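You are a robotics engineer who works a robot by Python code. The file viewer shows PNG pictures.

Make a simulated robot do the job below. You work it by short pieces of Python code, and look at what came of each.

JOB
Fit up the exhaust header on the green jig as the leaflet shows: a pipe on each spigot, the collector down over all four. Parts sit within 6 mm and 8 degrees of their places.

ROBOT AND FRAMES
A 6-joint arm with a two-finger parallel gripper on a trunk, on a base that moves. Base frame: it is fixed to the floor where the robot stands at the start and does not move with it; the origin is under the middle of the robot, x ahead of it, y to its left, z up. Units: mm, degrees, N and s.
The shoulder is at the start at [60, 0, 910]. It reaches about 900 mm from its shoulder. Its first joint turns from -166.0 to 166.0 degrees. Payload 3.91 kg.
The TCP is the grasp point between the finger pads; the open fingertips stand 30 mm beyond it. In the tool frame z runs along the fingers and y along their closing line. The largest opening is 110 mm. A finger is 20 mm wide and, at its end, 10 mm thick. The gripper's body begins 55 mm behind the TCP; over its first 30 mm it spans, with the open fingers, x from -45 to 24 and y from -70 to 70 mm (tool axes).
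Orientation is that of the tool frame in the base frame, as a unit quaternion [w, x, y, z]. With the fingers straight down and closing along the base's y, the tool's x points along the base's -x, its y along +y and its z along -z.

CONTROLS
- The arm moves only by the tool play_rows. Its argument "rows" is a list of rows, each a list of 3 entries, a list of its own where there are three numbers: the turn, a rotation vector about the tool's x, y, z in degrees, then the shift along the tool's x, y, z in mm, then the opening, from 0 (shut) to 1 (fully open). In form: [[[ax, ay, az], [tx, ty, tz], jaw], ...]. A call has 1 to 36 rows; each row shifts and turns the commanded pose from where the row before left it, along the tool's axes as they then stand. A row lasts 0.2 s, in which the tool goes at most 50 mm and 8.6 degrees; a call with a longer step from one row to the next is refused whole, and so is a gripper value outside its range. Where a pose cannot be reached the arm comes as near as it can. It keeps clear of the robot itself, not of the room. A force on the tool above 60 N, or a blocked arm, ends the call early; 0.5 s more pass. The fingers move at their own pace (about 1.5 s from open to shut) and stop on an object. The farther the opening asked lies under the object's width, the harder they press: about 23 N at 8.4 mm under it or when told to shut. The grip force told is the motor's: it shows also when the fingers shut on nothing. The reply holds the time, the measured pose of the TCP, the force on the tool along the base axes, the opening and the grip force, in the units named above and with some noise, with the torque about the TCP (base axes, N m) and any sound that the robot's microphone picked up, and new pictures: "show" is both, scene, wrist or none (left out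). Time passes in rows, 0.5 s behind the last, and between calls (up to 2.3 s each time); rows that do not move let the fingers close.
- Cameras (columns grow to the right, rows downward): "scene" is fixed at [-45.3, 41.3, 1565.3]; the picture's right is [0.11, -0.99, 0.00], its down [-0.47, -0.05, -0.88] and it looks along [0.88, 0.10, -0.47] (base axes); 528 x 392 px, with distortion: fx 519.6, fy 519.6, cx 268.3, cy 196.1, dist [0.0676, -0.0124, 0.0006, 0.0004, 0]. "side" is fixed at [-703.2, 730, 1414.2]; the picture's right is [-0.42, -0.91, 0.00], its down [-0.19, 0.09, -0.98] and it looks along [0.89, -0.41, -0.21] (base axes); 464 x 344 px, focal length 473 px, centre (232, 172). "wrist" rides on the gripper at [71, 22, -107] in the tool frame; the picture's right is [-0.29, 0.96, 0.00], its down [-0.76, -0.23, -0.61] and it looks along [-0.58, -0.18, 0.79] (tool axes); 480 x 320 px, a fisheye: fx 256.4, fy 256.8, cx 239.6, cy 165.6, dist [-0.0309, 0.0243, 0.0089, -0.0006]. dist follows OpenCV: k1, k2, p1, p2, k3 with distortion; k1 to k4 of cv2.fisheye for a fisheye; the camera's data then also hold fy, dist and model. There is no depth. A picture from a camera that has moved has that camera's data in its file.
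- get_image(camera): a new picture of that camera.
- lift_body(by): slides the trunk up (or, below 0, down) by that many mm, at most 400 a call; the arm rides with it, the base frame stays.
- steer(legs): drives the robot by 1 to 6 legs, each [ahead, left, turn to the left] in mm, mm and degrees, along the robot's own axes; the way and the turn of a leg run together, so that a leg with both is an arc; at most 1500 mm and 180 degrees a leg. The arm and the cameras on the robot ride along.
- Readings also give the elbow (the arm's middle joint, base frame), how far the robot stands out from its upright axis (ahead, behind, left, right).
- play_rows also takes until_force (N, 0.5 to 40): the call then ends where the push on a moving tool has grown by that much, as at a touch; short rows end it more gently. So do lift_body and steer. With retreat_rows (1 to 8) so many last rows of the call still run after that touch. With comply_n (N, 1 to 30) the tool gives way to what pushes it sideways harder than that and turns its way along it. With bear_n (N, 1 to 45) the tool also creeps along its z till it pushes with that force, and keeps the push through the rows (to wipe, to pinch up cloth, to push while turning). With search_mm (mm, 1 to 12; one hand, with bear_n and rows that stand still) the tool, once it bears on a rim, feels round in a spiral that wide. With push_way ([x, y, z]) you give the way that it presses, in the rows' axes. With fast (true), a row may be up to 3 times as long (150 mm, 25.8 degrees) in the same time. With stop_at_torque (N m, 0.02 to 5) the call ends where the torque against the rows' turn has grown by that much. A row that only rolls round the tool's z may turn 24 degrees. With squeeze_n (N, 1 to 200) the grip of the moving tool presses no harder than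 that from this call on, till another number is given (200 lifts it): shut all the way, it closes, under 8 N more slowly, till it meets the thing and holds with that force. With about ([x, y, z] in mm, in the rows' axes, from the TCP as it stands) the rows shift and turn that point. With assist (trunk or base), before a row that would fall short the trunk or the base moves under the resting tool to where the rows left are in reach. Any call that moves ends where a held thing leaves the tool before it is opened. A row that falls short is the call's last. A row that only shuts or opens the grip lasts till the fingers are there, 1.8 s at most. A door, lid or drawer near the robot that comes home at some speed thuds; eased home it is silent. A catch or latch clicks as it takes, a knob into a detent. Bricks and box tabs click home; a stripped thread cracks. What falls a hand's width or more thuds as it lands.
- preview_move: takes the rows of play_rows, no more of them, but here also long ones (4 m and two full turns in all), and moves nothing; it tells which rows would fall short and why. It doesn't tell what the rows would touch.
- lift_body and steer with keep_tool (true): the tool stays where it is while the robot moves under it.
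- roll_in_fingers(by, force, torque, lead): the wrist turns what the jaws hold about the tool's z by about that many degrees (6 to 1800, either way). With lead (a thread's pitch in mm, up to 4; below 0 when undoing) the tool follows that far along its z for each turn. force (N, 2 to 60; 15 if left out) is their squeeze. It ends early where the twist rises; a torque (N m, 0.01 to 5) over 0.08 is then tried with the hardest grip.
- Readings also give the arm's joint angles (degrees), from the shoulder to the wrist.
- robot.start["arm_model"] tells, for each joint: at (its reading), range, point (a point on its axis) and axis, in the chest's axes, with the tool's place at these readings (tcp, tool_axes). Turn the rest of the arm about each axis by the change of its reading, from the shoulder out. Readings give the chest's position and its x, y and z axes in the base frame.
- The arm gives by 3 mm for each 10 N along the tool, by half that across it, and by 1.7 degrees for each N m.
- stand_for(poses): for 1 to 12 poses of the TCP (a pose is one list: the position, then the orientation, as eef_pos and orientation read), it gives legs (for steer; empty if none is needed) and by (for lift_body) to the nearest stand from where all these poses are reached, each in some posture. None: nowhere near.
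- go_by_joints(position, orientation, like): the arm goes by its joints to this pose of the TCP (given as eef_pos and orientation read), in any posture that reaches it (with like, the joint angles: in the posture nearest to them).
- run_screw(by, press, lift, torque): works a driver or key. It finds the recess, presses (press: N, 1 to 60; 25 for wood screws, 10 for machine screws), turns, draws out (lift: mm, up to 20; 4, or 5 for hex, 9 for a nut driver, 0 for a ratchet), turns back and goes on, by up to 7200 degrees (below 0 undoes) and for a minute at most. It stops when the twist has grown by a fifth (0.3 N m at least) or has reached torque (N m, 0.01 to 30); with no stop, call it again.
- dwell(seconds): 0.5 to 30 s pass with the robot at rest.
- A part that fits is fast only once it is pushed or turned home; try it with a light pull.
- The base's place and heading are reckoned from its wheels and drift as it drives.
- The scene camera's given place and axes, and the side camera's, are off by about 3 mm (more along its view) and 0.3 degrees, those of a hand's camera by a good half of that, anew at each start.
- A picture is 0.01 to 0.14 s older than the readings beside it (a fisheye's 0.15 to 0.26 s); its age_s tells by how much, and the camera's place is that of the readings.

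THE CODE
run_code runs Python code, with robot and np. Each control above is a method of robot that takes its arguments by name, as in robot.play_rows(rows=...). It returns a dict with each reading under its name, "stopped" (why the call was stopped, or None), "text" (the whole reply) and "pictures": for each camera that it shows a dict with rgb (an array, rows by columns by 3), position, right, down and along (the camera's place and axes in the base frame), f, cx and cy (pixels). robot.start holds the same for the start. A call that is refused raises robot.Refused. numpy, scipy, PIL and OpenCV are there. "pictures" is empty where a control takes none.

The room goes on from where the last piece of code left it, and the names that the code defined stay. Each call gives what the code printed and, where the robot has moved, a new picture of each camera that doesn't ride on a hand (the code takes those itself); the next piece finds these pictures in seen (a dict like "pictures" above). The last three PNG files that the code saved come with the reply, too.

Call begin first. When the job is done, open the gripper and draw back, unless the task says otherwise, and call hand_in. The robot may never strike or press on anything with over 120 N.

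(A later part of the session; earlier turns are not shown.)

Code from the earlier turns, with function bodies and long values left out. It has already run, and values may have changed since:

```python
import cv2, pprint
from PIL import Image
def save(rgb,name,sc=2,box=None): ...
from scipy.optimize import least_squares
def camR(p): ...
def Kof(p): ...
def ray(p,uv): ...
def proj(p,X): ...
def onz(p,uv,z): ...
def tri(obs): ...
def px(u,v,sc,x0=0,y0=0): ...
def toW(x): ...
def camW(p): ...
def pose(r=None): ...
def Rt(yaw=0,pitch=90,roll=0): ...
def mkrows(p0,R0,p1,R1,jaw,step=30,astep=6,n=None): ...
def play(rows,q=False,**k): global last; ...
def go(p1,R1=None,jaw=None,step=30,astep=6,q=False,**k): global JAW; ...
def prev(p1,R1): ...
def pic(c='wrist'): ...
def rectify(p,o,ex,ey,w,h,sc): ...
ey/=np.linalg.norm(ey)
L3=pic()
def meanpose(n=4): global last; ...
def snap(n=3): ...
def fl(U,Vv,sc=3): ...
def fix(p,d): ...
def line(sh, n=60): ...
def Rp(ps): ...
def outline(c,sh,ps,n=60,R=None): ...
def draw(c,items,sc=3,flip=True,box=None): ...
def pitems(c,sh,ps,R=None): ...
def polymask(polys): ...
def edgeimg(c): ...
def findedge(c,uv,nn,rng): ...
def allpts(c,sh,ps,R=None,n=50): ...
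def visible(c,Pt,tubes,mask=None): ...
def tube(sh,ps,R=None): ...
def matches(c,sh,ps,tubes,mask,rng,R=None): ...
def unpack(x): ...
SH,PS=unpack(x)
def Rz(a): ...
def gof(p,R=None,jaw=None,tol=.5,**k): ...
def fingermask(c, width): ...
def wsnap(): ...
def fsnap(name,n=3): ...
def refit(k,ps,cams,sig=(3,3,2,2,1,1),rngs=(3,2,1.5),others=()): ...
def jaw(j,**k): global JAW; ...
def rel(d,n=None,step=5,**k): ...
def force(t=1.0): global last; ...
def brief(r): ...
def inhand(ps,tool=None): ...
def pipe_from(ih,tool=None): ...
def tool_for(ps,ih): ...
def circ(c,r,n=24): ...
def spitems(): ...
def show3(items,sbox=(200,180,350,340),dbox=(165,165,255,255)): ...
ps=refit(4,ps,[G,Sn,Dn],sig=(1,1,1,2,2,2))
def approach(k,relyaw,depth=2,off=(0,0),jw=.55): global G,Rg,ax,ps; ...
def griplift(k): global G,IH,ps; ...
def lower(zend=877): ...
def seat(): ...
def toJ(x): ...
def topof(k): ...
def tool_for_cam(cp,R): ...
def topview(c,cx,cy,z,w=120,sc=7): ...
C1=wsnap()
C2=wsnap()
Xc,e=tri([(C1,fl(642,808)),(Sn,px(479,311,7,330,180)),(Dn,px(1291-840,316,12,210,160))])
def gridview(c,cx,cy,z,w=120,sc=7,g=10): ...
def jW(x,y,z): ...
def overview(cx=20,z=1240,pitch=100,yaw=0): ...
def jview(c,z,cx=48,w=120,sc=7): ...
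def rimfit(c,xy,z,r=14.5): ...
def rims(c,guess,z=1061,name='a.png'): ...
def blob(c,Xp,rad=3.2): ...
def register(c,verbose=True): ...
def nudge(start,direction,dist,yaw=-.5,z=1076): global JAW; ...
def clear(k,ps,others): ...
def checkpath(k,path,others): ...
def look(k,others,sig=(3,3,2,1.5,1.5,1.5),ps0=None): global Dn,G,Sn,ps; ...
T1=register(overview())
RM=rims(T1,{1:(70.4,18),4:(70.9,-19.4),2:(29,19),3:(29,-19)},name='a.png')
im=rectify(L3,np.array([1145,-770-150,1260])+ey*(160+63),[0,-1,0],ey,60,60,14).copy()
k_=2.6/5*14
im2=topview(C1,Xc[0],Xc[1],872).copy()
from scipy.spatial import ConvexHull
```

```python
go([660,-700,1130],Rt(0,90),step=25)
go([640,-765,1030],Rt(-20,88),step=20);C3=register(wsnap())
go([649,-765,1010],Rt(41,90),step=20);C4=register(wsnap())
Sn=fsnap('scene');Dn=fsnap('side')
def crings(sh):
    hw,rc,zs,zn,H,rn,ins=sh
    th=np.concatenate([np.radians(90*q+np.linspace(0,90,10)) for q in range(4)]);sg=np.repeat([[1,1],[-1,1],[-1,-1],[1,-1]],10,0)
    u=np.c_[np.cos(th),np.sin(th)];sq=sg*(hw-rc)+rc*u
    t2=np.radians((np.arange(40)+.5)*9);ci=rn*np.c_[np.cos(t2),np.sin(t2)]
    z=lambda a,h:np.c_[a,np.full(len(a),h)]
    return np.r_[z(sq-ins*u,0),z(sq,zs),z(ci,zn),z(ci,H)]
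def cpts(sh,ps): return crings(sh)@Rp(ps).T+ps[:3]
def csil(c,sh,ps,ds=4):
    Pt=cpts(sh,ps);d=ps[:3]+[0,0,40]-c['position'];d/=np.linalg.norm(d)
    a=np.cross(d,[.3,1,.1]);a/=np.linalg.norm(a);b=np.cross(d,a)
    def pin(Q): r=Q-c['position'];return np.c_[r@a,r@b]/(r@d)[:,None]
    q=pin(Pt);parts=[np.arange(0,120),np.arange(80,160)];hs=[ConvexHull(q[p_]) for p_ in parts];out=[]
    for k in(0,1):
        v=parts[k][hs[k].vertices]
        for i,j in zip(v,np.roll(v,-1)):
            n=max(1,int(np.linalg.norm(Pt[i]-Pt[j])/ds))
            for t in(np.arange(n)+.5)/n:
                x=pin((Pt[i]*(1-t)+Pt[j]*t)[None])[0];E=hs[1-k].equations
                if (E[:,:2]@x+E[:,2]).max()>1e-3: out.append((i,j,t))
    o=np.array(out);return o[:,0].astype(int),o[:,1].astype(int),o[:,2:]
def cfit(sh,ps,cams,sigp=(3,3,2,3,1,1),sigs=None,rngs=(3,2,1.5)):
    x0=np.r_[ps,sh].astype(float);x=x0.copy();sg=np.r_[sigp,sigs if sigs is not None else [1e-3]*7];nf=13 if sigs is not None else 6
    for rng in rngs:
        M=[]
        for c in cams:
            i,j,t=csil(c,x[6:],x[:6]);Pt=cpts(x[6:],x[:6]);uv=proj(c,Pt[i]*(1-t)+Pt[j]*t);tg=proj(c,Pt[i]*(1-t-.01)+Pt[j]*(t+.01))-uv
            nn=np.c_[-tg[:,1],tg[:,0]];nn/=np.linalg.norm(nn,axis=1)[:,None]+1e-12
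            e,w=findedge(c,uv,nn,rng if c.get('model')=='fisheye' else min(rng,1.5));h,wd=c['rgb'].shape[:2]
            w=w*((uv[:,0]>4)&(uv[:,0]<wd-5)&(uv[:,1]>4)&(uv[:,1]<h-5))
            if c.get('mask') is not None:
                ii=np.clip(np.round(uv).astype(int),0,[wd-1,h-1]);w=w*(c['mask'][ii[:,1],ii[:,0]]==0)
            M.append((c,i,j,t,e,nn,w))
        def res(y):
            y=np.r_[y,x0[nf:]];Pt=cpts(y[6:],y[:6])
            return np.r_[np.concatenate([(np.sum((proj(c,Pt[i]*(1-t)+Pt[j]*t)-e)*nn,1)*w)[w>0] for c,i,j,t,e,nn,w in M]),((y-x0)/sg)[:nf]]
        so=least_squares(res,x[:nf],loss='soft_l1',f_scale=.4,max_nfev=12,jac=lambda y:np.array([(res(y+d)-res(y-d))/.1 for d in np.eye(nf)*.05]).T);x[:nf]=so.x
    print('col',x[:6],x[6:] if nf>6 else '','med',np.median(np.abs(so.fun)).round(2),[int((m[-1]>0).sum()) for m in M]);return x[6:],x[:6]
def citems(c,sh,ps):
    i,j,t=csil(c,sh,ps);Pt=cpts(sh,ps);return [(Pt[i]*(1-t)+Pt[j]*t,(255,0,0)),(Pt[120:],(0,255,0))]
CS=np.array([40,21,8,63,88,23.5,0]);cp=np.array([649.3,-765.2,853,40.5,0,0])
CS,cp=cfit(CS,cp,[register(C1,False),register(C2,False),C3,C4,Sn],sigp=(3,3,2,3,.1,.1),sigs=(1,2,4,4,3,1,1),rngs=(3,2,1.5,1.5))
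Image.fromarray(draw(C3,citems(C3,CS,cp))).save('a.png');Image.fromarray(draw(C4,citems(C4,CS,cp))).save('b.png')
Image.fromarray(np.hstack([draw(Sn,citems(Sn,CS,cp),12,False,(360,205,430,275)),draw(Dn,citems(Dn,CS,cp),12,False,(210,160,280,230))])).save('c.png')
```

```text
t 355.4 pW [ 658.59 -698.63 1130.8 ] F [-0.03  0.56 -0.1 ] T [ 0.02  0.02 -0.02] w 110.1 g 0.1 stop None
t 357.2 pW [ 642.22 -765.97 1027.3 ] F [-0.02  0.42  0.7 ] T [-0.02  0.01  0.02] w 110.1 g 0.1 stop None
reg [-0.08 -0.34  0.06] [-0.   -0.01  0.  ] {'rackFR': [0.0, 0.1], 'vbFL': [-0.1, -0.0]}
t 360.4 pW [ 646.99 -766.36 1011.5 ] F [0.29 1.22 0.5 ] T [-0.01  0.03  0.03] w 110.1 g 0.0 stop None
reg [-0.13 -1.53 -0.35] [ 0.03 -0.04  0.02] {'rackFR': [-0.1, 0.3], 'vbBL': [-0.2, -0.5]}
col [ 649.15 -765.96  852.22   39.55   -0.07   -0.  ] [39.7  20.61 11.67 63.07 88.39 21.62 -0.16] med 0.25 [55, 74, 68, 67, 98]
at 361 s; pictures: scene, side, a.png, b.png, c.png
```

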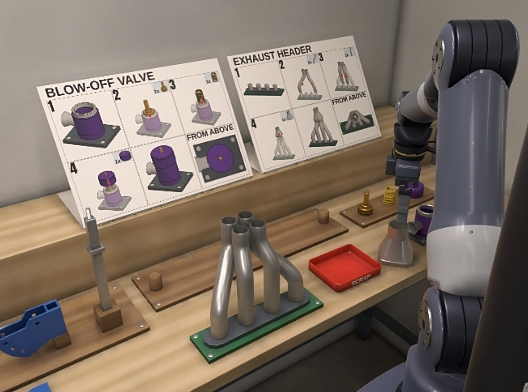

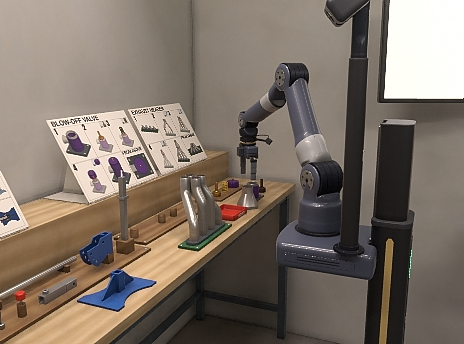

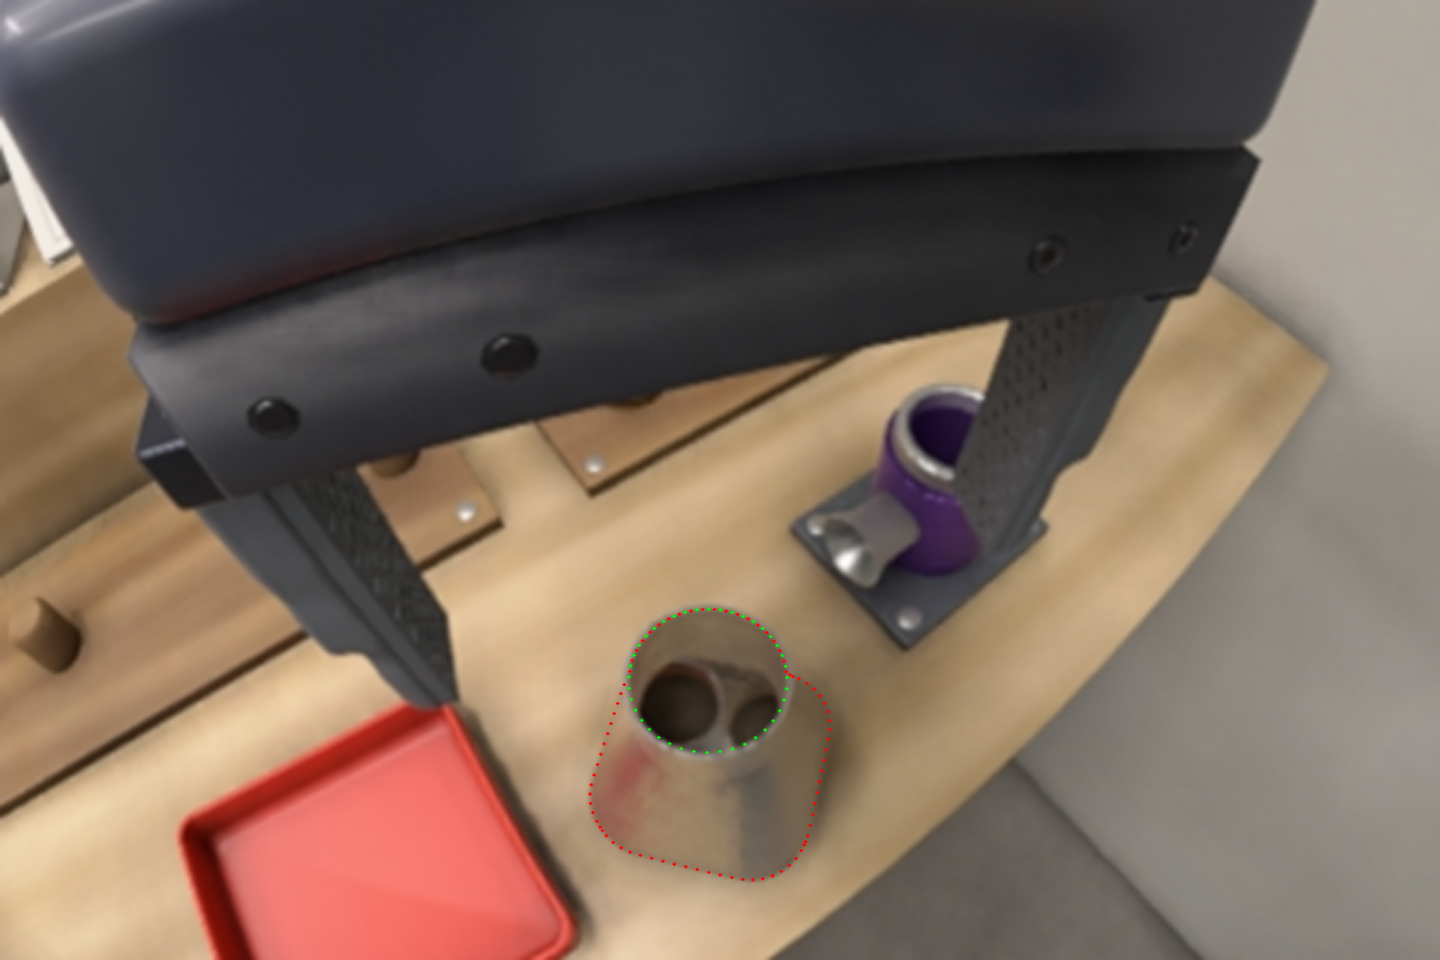

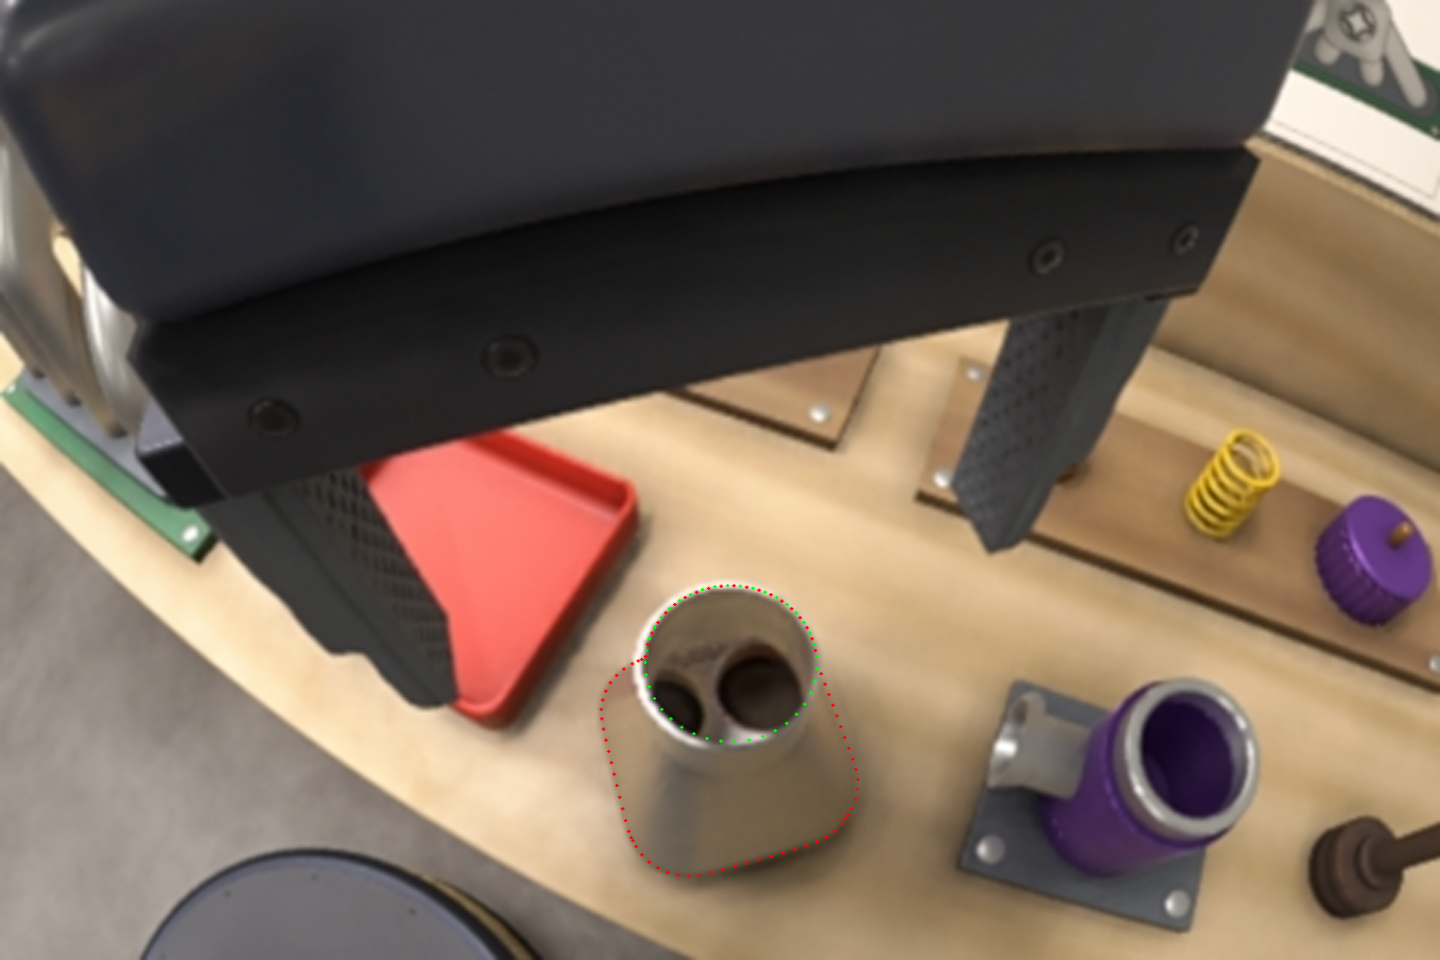

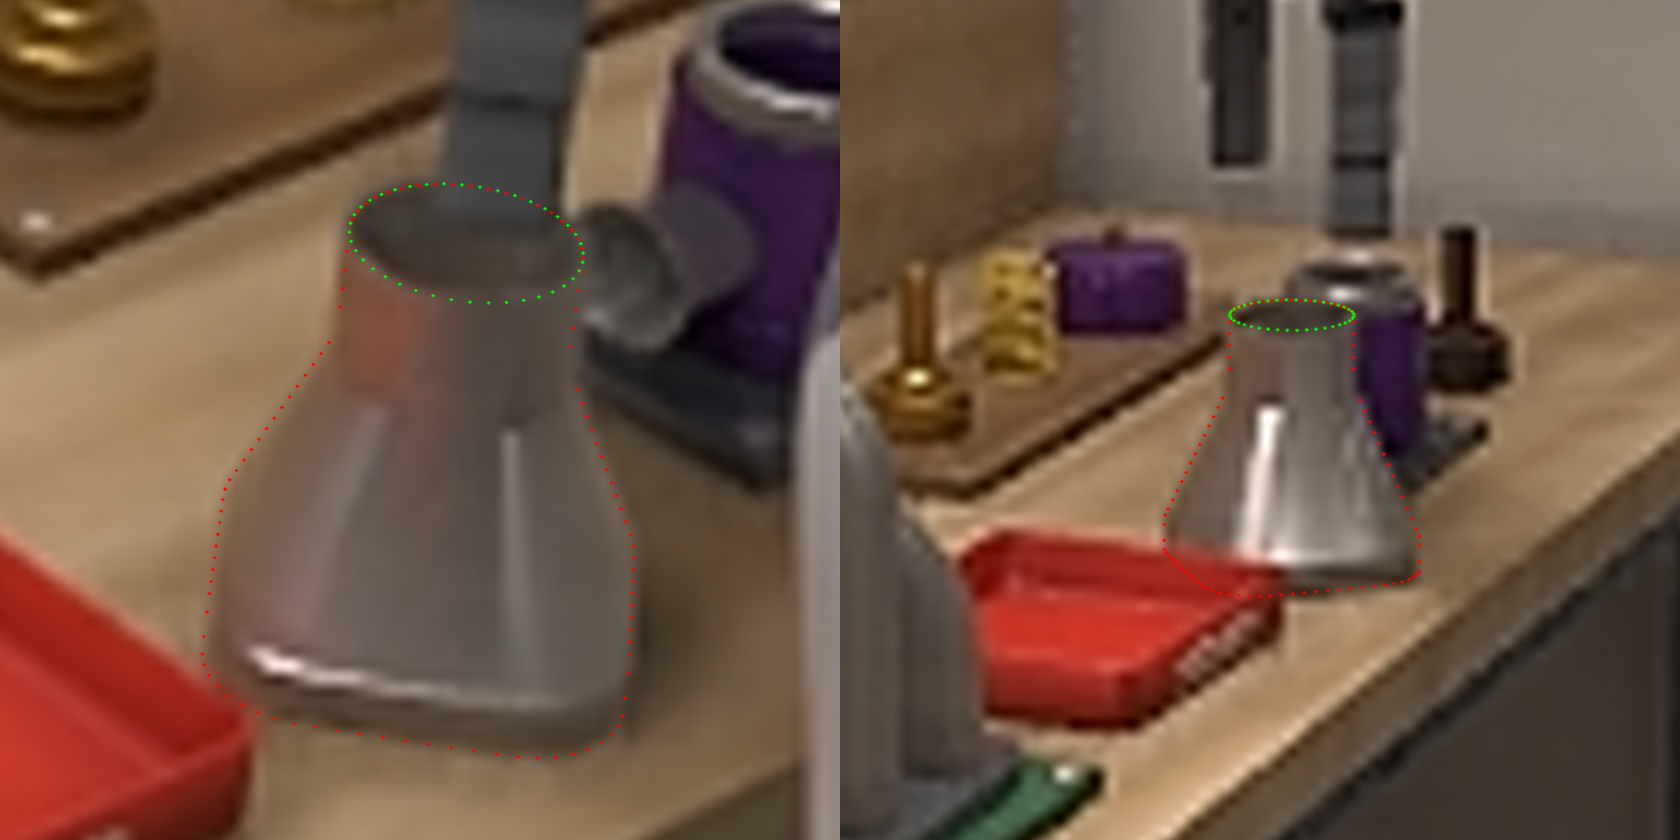

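```python
CS[5]=22.5;CS[6]=0
Rg=Rt(39.55,90)
go([649.2,-765.8,985],Rg,jaw=.68,step=8)
go([649.2,-765.8,949],Rg,step=5,until_force=4)
G=wsnap()
_,cq=cfit(CS,cp,[G],sigp=(2,2,1,.5,.1,.1))
p,R=pose();print('neck top in tool',R.T@(cq[:3]+[0,0,88.4]-p), 'tool tilt',R[:,2]*57.3)
Image.fromarray(draw(G,citems(G,CS,cq))).save('a.png')
```

```text
t 362.2 pW [ 649.33 -763.9   984.7 ] F [ 0.38 -0.48  0.  ] T [ 0.01 -0.02 -0.01] w 75.2 g 0.0 stop None
t 364.1 pW [ 648.67 -766.13  947.5 ] F [ 0.15 -0.13  0.6 ] T [ 0.02  0.02 -0.03] w 75.2 g 0.1 stop None
col [ 648.41 -765.21  852.74   39.55   -0.07    0.5 ]  med 0.17 [76]
neck top in tool [-0.4   0.85  6.36] tool tilt [ -0.23   0.12 -57.3 ]
at 365 s; pictures: scene, side, a.png
```

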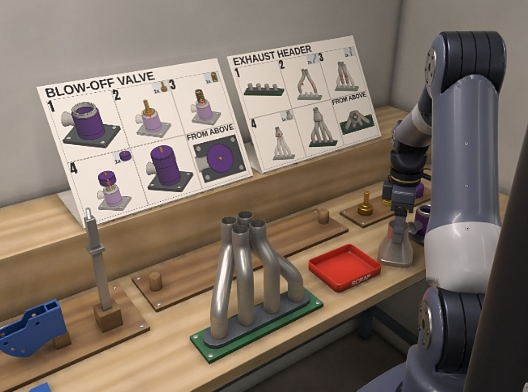

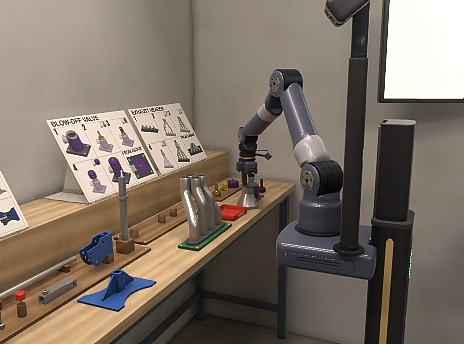

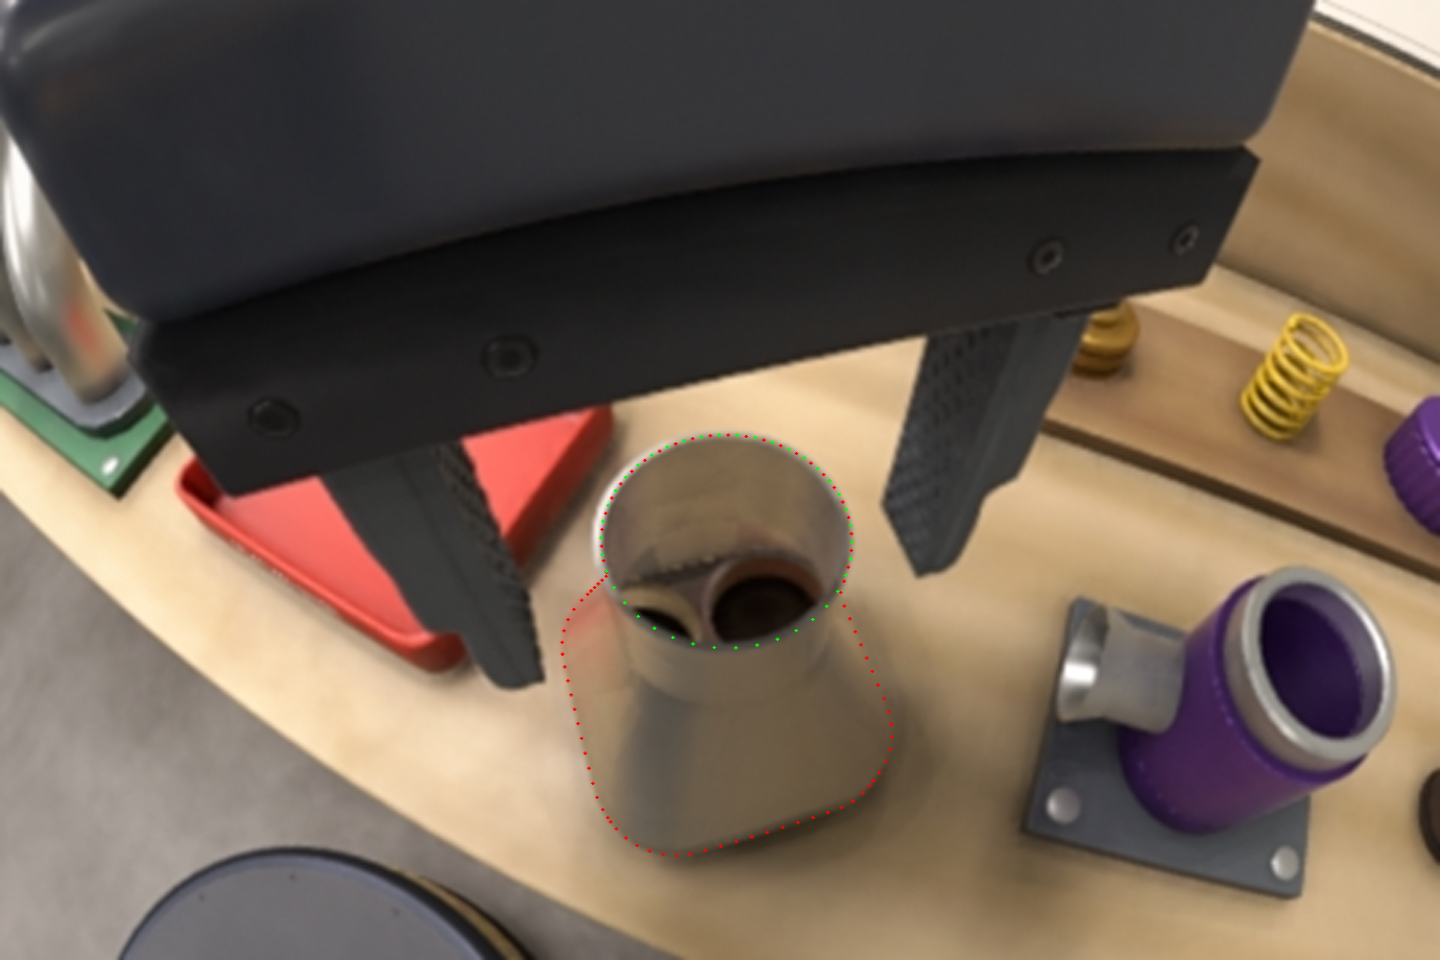

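```python
rel([0,0,1],n=1,q=True)
jaw(.5,q=True);jaw(0);print(force())
CS[5]=23
G=wsnap();_,cq=cfit(CS,cq*[1,1,1,1,0,0],[G],sigp=(2,2,1,.5,.02,.02));IH=inhand(cq);print(IH)
rel([0,0,25],step=4)
rel([0,0,60],step=12);print(force())
G=wsnap();_,cq=cfit(CS,pipe_from(IH),[G],sigp=(1,1,.5,1,.3,.3));print(inhand(cq))
Image.fromarray(draw(G,citems(G,CS,cq))).save('a.png')
```

```text
t 367.9 pW [ 647.83 -766.18  949.8 ] F [ 0.01 -0.24  1.27] T [ 0.   -0.06 -0.02] w 45.7 g 23.0 stop None
(array([-1.51,  0.94,  1.74]), array([-0.01,  0.01, -0.03]))
col [ 648.05 -764.37  852.62   39.47   -0.      0.  ]  med 0.25 [48]
(array([-1.48,  0.95, 97.19]), array([[-1., -0.,  0.],
       [-0.,  1.,  0.],
       [-0.,  0., -1.]]))
t 371.1 pW [ 648.52 -767.34  973.9 ] F [ 0.11  0.57 -3.1 ] T [-0.02 -0.04 -0.03] w 45.7 g 22.7 stop None
t 372.7 pW [ 649.48 -765.24 1034.8 ] F [ 0.6  -0.68 -2.1 ] T [-0.01 -0.04 -0.01] w 45.7 g 23.3 stop None
(array([-0.22,  0.07, -2.78]), array([-0.02, -0.02, -0.02]))
col [ 649.59 -764.56  937.32   39.32   -0.99    0.07]  med 0.15 [57]
(array([-0.49,  0.48, 97.18]), array([[-1.  , -0.  ,  0.02],
       [-0.  ,  1.  ,  0.  ],
       [-0.02,  0.  , -1.  ]]))
at 374 s; pictures: scene, side, a.png
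```

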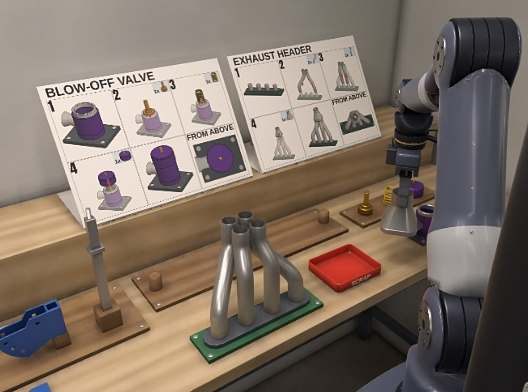

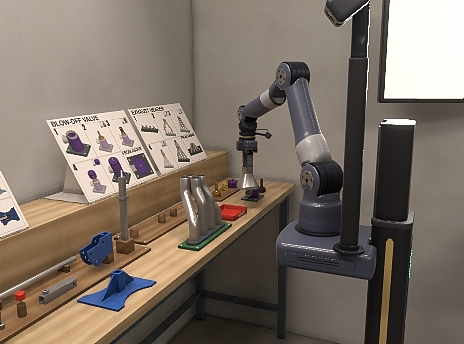

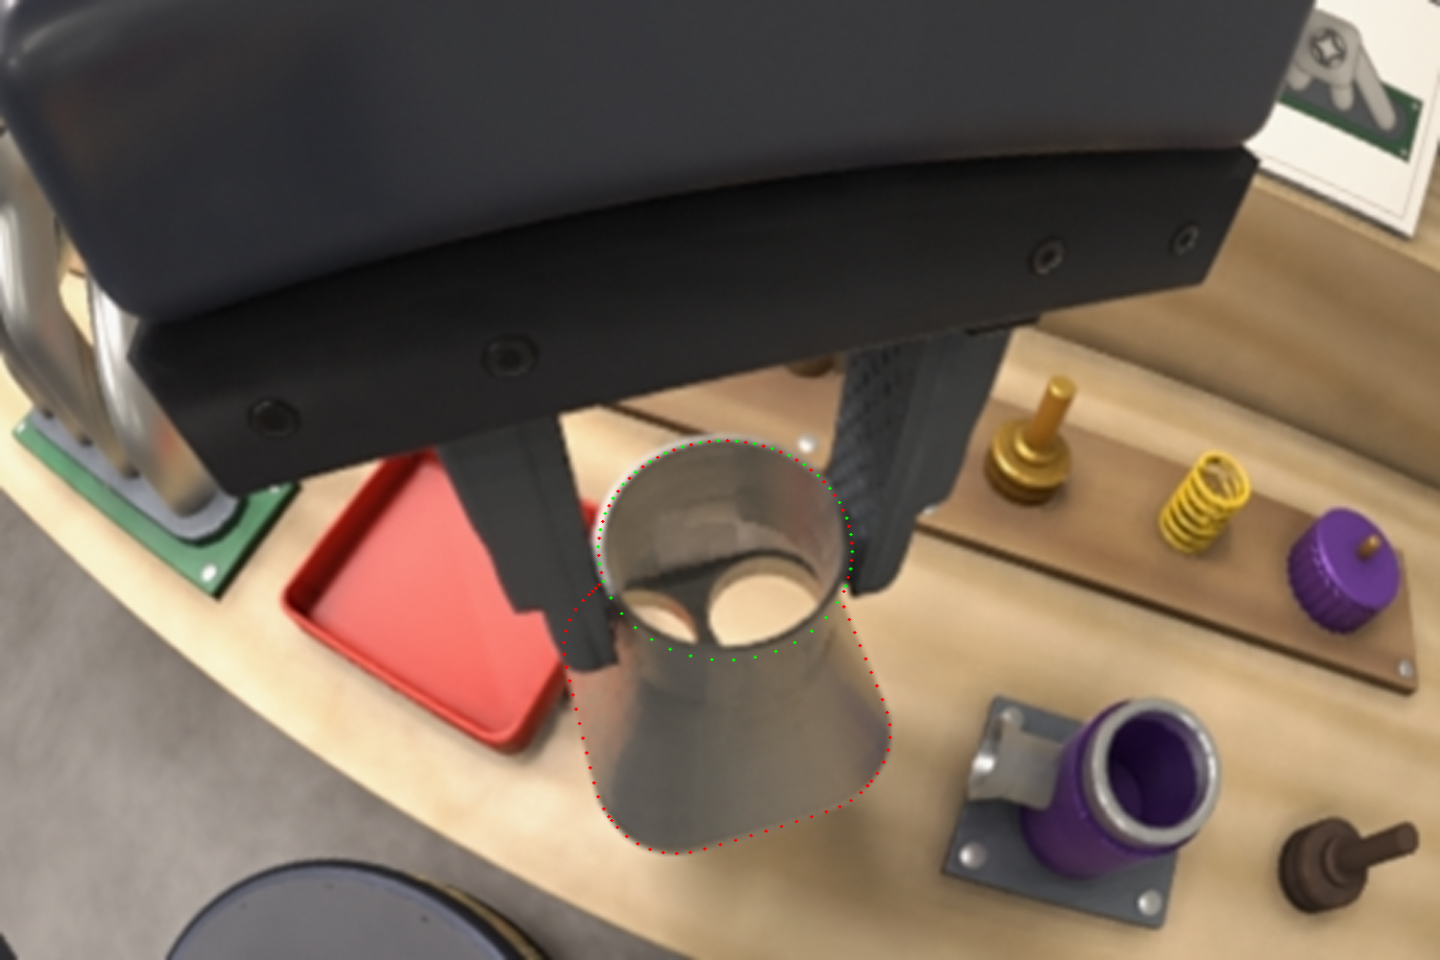

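```python
IH=(np.array([-.6,.6,97.2]),IH[1])
cx,cy=np.mean([RM[k][:2] for k in RM],0);print(cx,cy)
go(*tool_for([660,-740,1090,30,0,0],IH),step=20)
go(*tool_for([*jW(cx,cy,1090),-.5,0,0],IH),step=20)
go(*tool_for([*jW(cx,cy,1068),-.5,0,0],IH),step=4,until_force=3)
def lookc():
    global G,Sn,Dn,cq
    G=register(wsnap());Sn=fsnap('scene');Dn=fsnap('side')
    c0=pipe_from(IH);c1=c0.copy();c1[:3]+=G['shift'];print('pred',toJ(c0[:3]),c0[3:])
    _,a=cfit(CS,c1,[G],sigp=(1,1,.3,1,.03,.03));print('wrist',toJ(a[:3]))
    _,b=cfit(CS,c1,[Sn,Dn],sigp=(3,3,2,1,.5,.5));print('fixed',toJ(b[:3]))
    _,cq=cfit(CS,c1,[G,Sn,Dn],sigp=(3,3,2,1,.2,.2));print('all',toJ(cq[:3]))
    show3(lambda c:citems(c,CS,cq)+[(circ(jW(*RM[k][:2],1061),14.2),(255,255,0)) for k in RM],sbox=(195,140,295,290),dbox=(150,130,240,220))
lookc()
```

```text
49.63924991805977 -0.6921321894483095
t 376.2 pW [ 656.96 -741.84 1188.1 ] F [-0.69 -0.32 -2.3 ] T [-0.02  0.03 -0.02] w 45.7 g 22.9 stop None
t 380.4 pW [ 704.71 -377.65 1185.5 ] F [ 0.66 -0.46 -3.7 ] T [0.03 0.02 0.03] w 45.7 g 22.2 stop None
t 382.5 pW [ 697.68 -382.62 1166.8 ] F [ 0.19 -0.84 -2.9 ] T [-0.02 -0.01  0.01] w 45.7 g 23.1 stop None
reg [-0.11 -1.24  1.09] [ 0.06  0.09 -0.09] {'jigFR': [-0.6, 0.2], 'jigBR': [-0.7, 0.1], 'rackFL': [0.2, -0.0], 'rackFR': [0.4, -0.2], 'rackBL': [0.1, -0.3], 'rackBR': [0.4, -0.1], 'lbFR': [-0.2, -0.0], 'lbBR': [0.1, 0.1], 'vbFL': [0.2, -0.1], 'vbBL': [0.6, -0.1], 'jigBL': [0.3, 0.0]}
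pred [ 46.37  -3.43 165.6 ] [-0.36 -0.06 -0.34]
col [ 698.28 -382.52 1069.44   -0.8    -0.06   -0.34]  med 0.25 [48]
wrist [ 46.44  -3.75 165.44]
col [ 699.04 -382.02 1069.84   -0.35   -0.14   -0.3 ]  med 0.14 [89, 86]
fixed [ 47.2   -3.25 165.84]
col [ 699.19 -382.32 1069.59   -0.39   -0.8    -0.24]  med 0.23 [50, 86, 87]
all [ 47.35  -3.54 165.59]
at 383 s; pictures: scene, side, a.png, b.png
```

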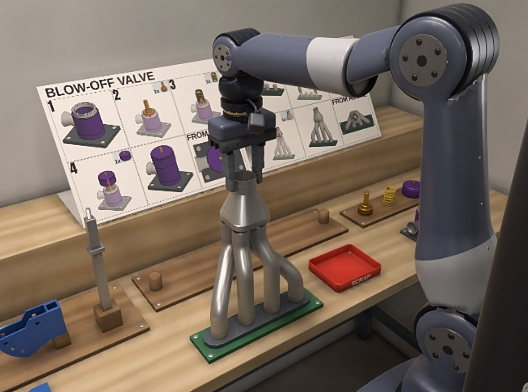

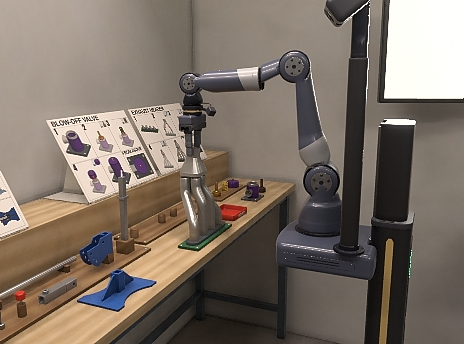

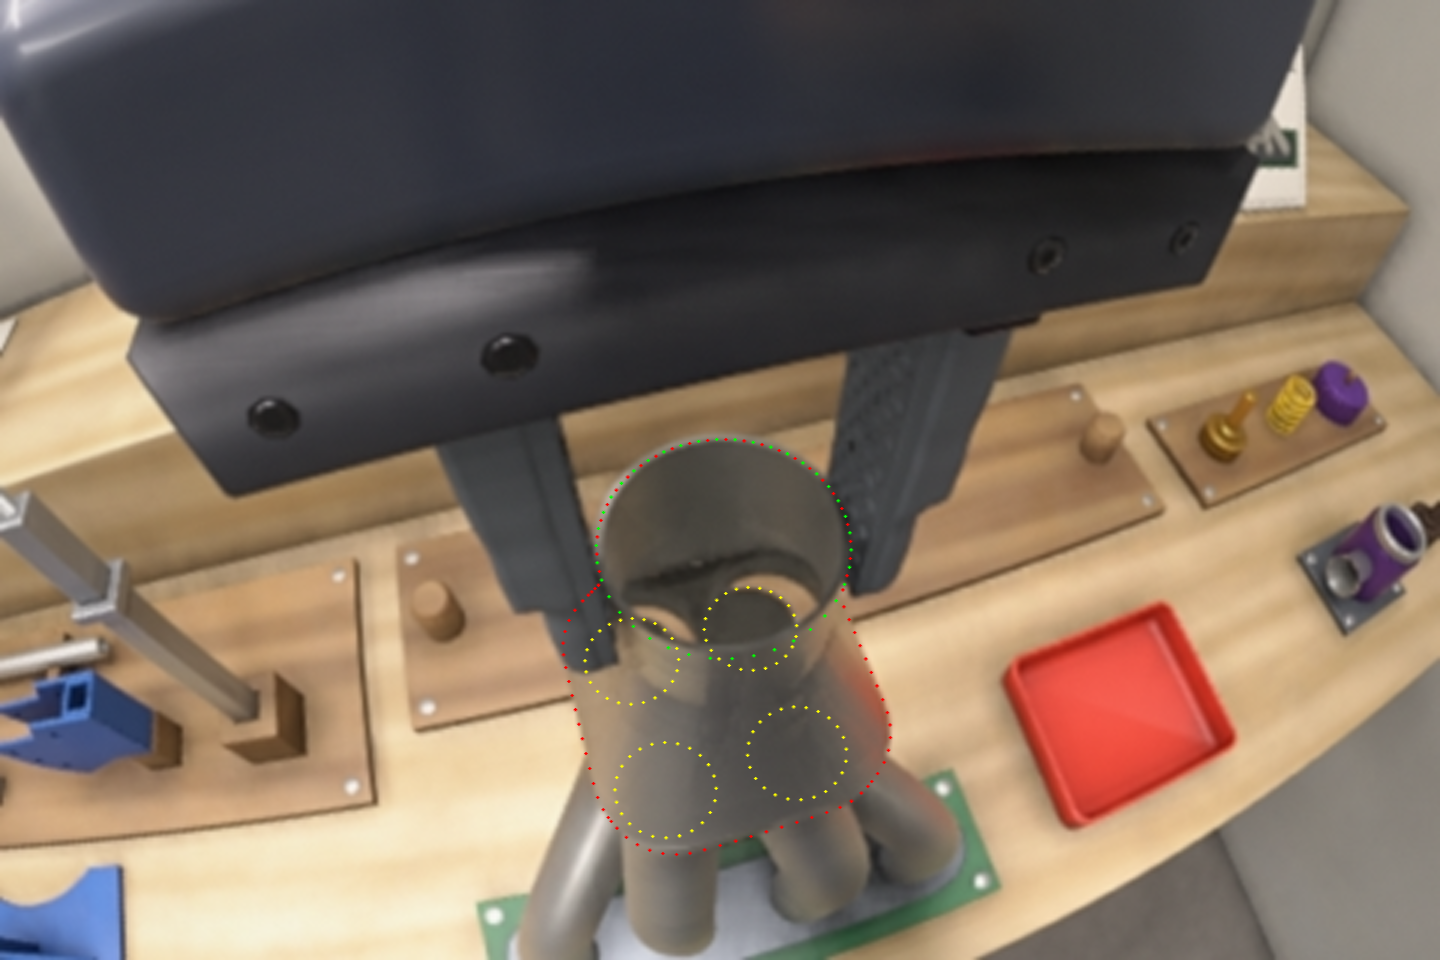

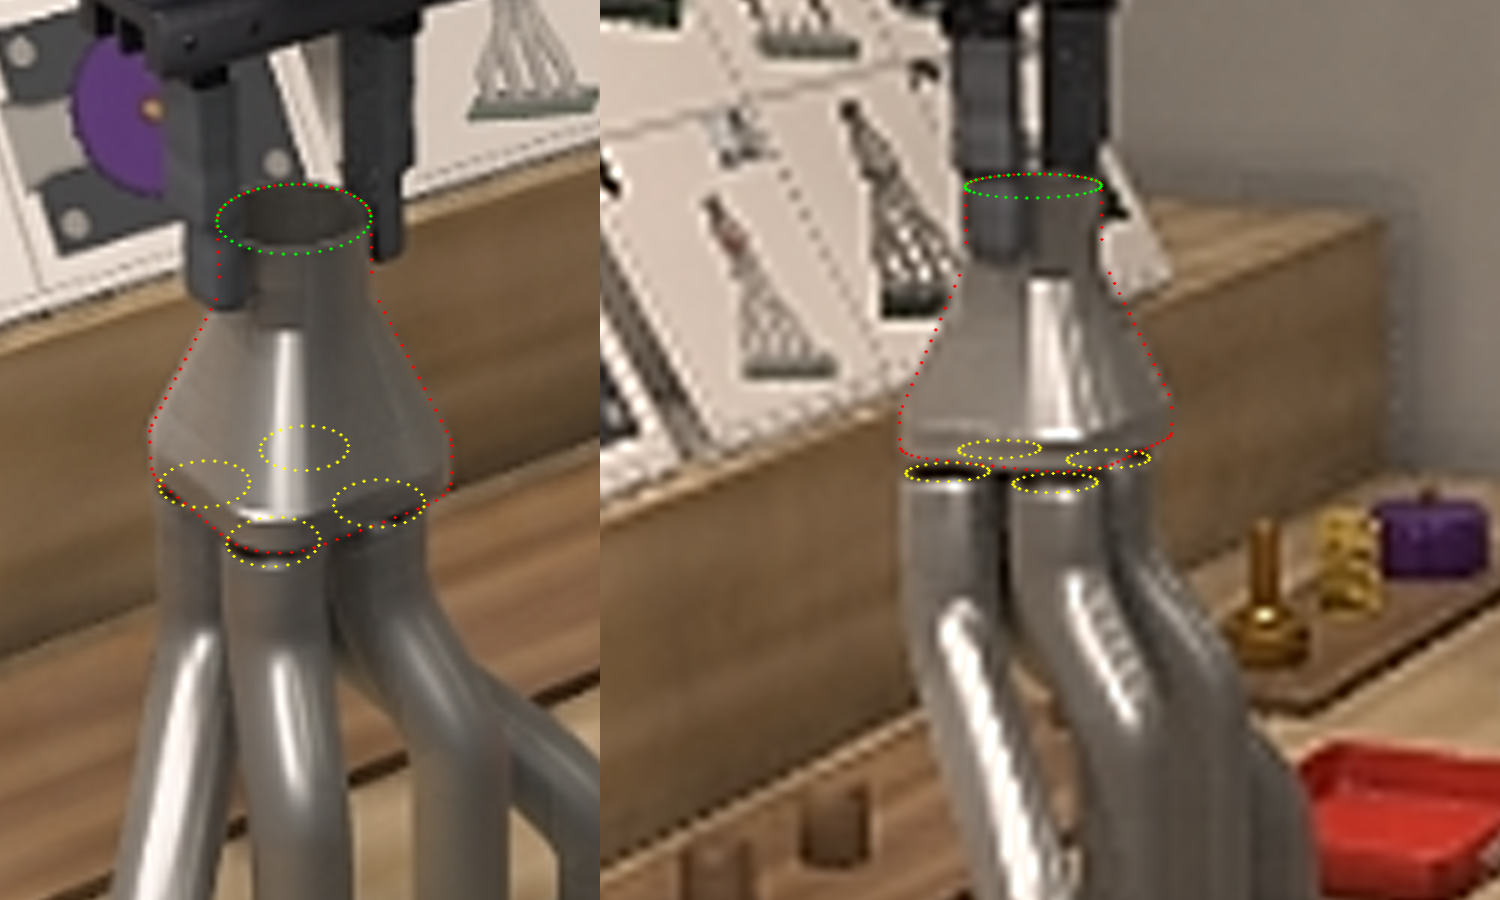

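```python
rel([2.5,2.7,-4.5],n=3)
lookc()
```

```text
t 383.9 pW [ 700.48 -382.05 1160.8 ] F [-0.22  0.06 -2.8 ] T [0.04 0.02 0.  ] w 45.7 g 22.9 stop None
reg [-0.96 -0.94  1.12] [ 0.1   0.1  -0.04] {'jigFR': [-0.5, 0.1], 'jigBR': [-0.5, 0.1], 'rackFL': [0.3, -0.1], 'rackFR': [0.3, -0.2], 'rackBL': [0.2, 0.0], 'rackBR': [0.6, -0.2], 'lbFR': [0.0, -0.2], 'lbBR': [0.0, 0.2], 'vbFL': [0.0, -0.3], 'vbBL': [0.5, -0.3], 'jigBL': [0.2, -0.0]}
pred [ 48.99  -2.77 159.6 ] [-0.36  0.05 -0.3 ]
col [ 700.38 -381.09 1064.66   -0.58    0.05   -0.3 ]  med 0.23 [46]
wrist [ 48.53  -2.3  160.66]
col [ 701.46 -380.47 1064.48   -0.17   -0.34   -0.25]  med 0.19 [87, 95]
fixed [ 49.6   -1.67 160.48]
col [ 701.38 -380.94 1064.28   -0.22   -0.41   -0.24]  med 0.22 [49, 85, 96]
all [ 49.53  -2.14 160.28]
at 384 s; pictures: scene, side, a.png, b.png
```

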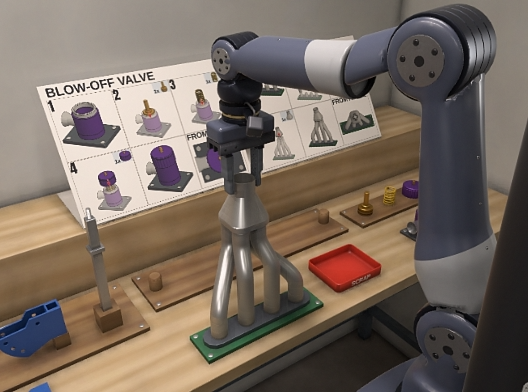

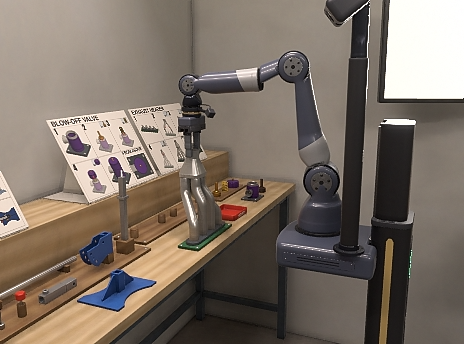

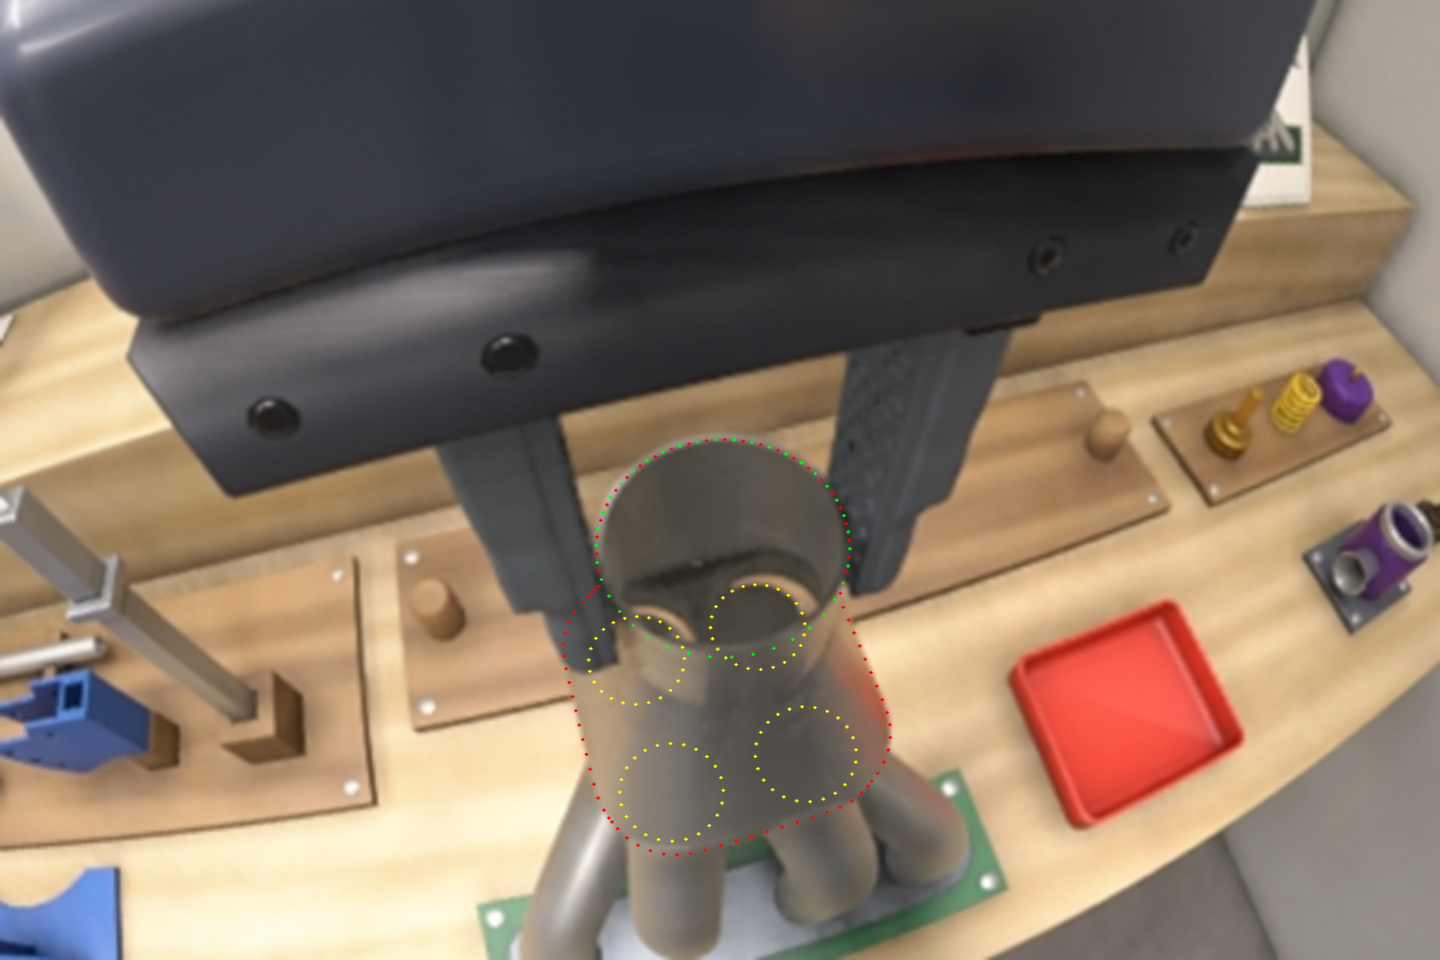

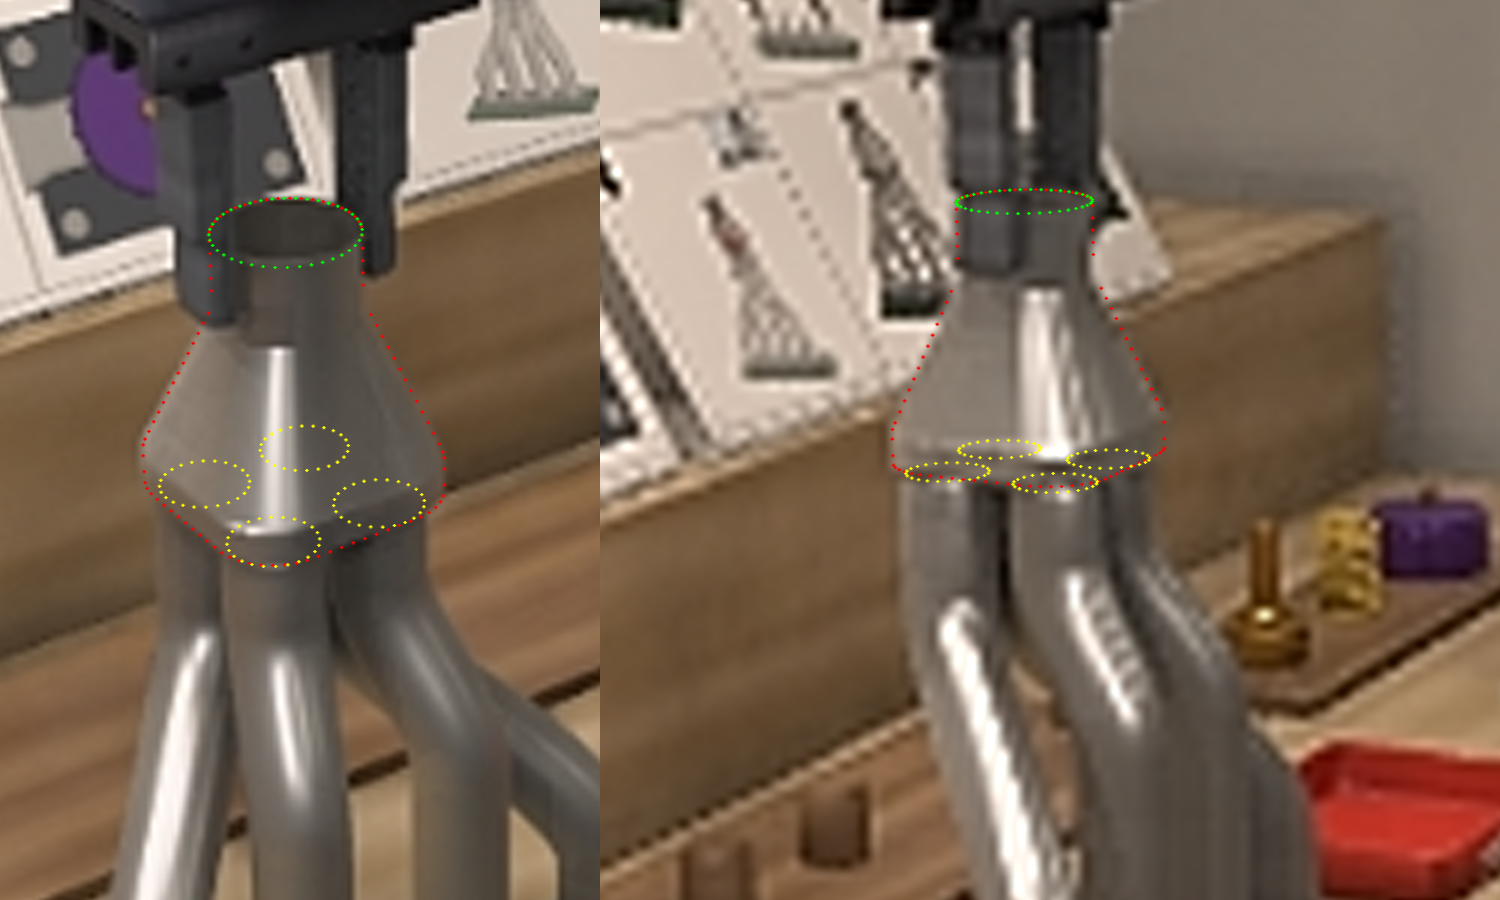

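```python
rel([.3,1.4,0],n=1,q=True)
def creep(n,fmax=5,dz=1):
    for i in range(n):
        rel([0,0,-dz],n=1,q=True);F,T=force(.6);c=pipe_from(IH);print(toJ(c[:3])+[0,0,904],c[3:],F,T)
        if F[2]>fmax: break
creep(24)
lookc()
```

```text
[  50.51    0.16 1062.2 ] [-0.36  0.05 -0.3 ] [-0.09  0.07 -2.96] [ 0.04 -0.01 -0.02]
[  50.72    0.1  1062.1 ] [-0.36  0.05 -0.3 ] [ 0.07 -0.45 -2.21] [0.01 0.03 0.02]
[  49.95   -0.01 1063.6 ] [-0.36  0.05 -0.3 ] [ 1.08 -0.04  3.18] [ 0.07  0.09 -0.01]
[  49.95   -0.01 1063.3 ] [-0.36  0.05 -0.3 ] [ 1.88 -0.84  5.79] [0.03 0.11 0.01]
reg [-0.21 -0.64  1.84] [ 0.05  0.17 -0.07] {'jigFR': [-0.5, 0.1], 'jigBR': [-0.6, 0.1], 'rackFL': [0.3, -0.0], 'rackFR': [0.5, -0.2], 'rackBL': [0.1, -0.2], 'rackBR': [0.5, 0.1], 'lbFR': [0.1, -0.1], 'lbBR': [0.1, 0.3], 'vbFL': [0.2, -0.2], 'vbBL': [0.4, -0.3], 'jigBL': [0.2, -0.0]}
pred [ 49.95  -0.01 159.3 ] [-0.36  0.05 -0.3 ]
col [ 700.42 -379.53 1064.08   -0.71    0.05   -0.3 ]  med 0.18 [47]
wrist [ 48.56  -0.74 160.08]
col [ 701.73 -379.32 1063.52   -0.32   -0.04   -0.24]  med 0.13 [87, 88]
fixed [ 49.87  -0.51 159.52]
col [ 701.11 -379.43 1063.5    -0.47   -0.05   -0.29]  med 0.19 [48, 86, 86]
all [ 49.24  -0.63 159.5 ]
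at 390 s; pictures: scene, side, a.png, b.png
```

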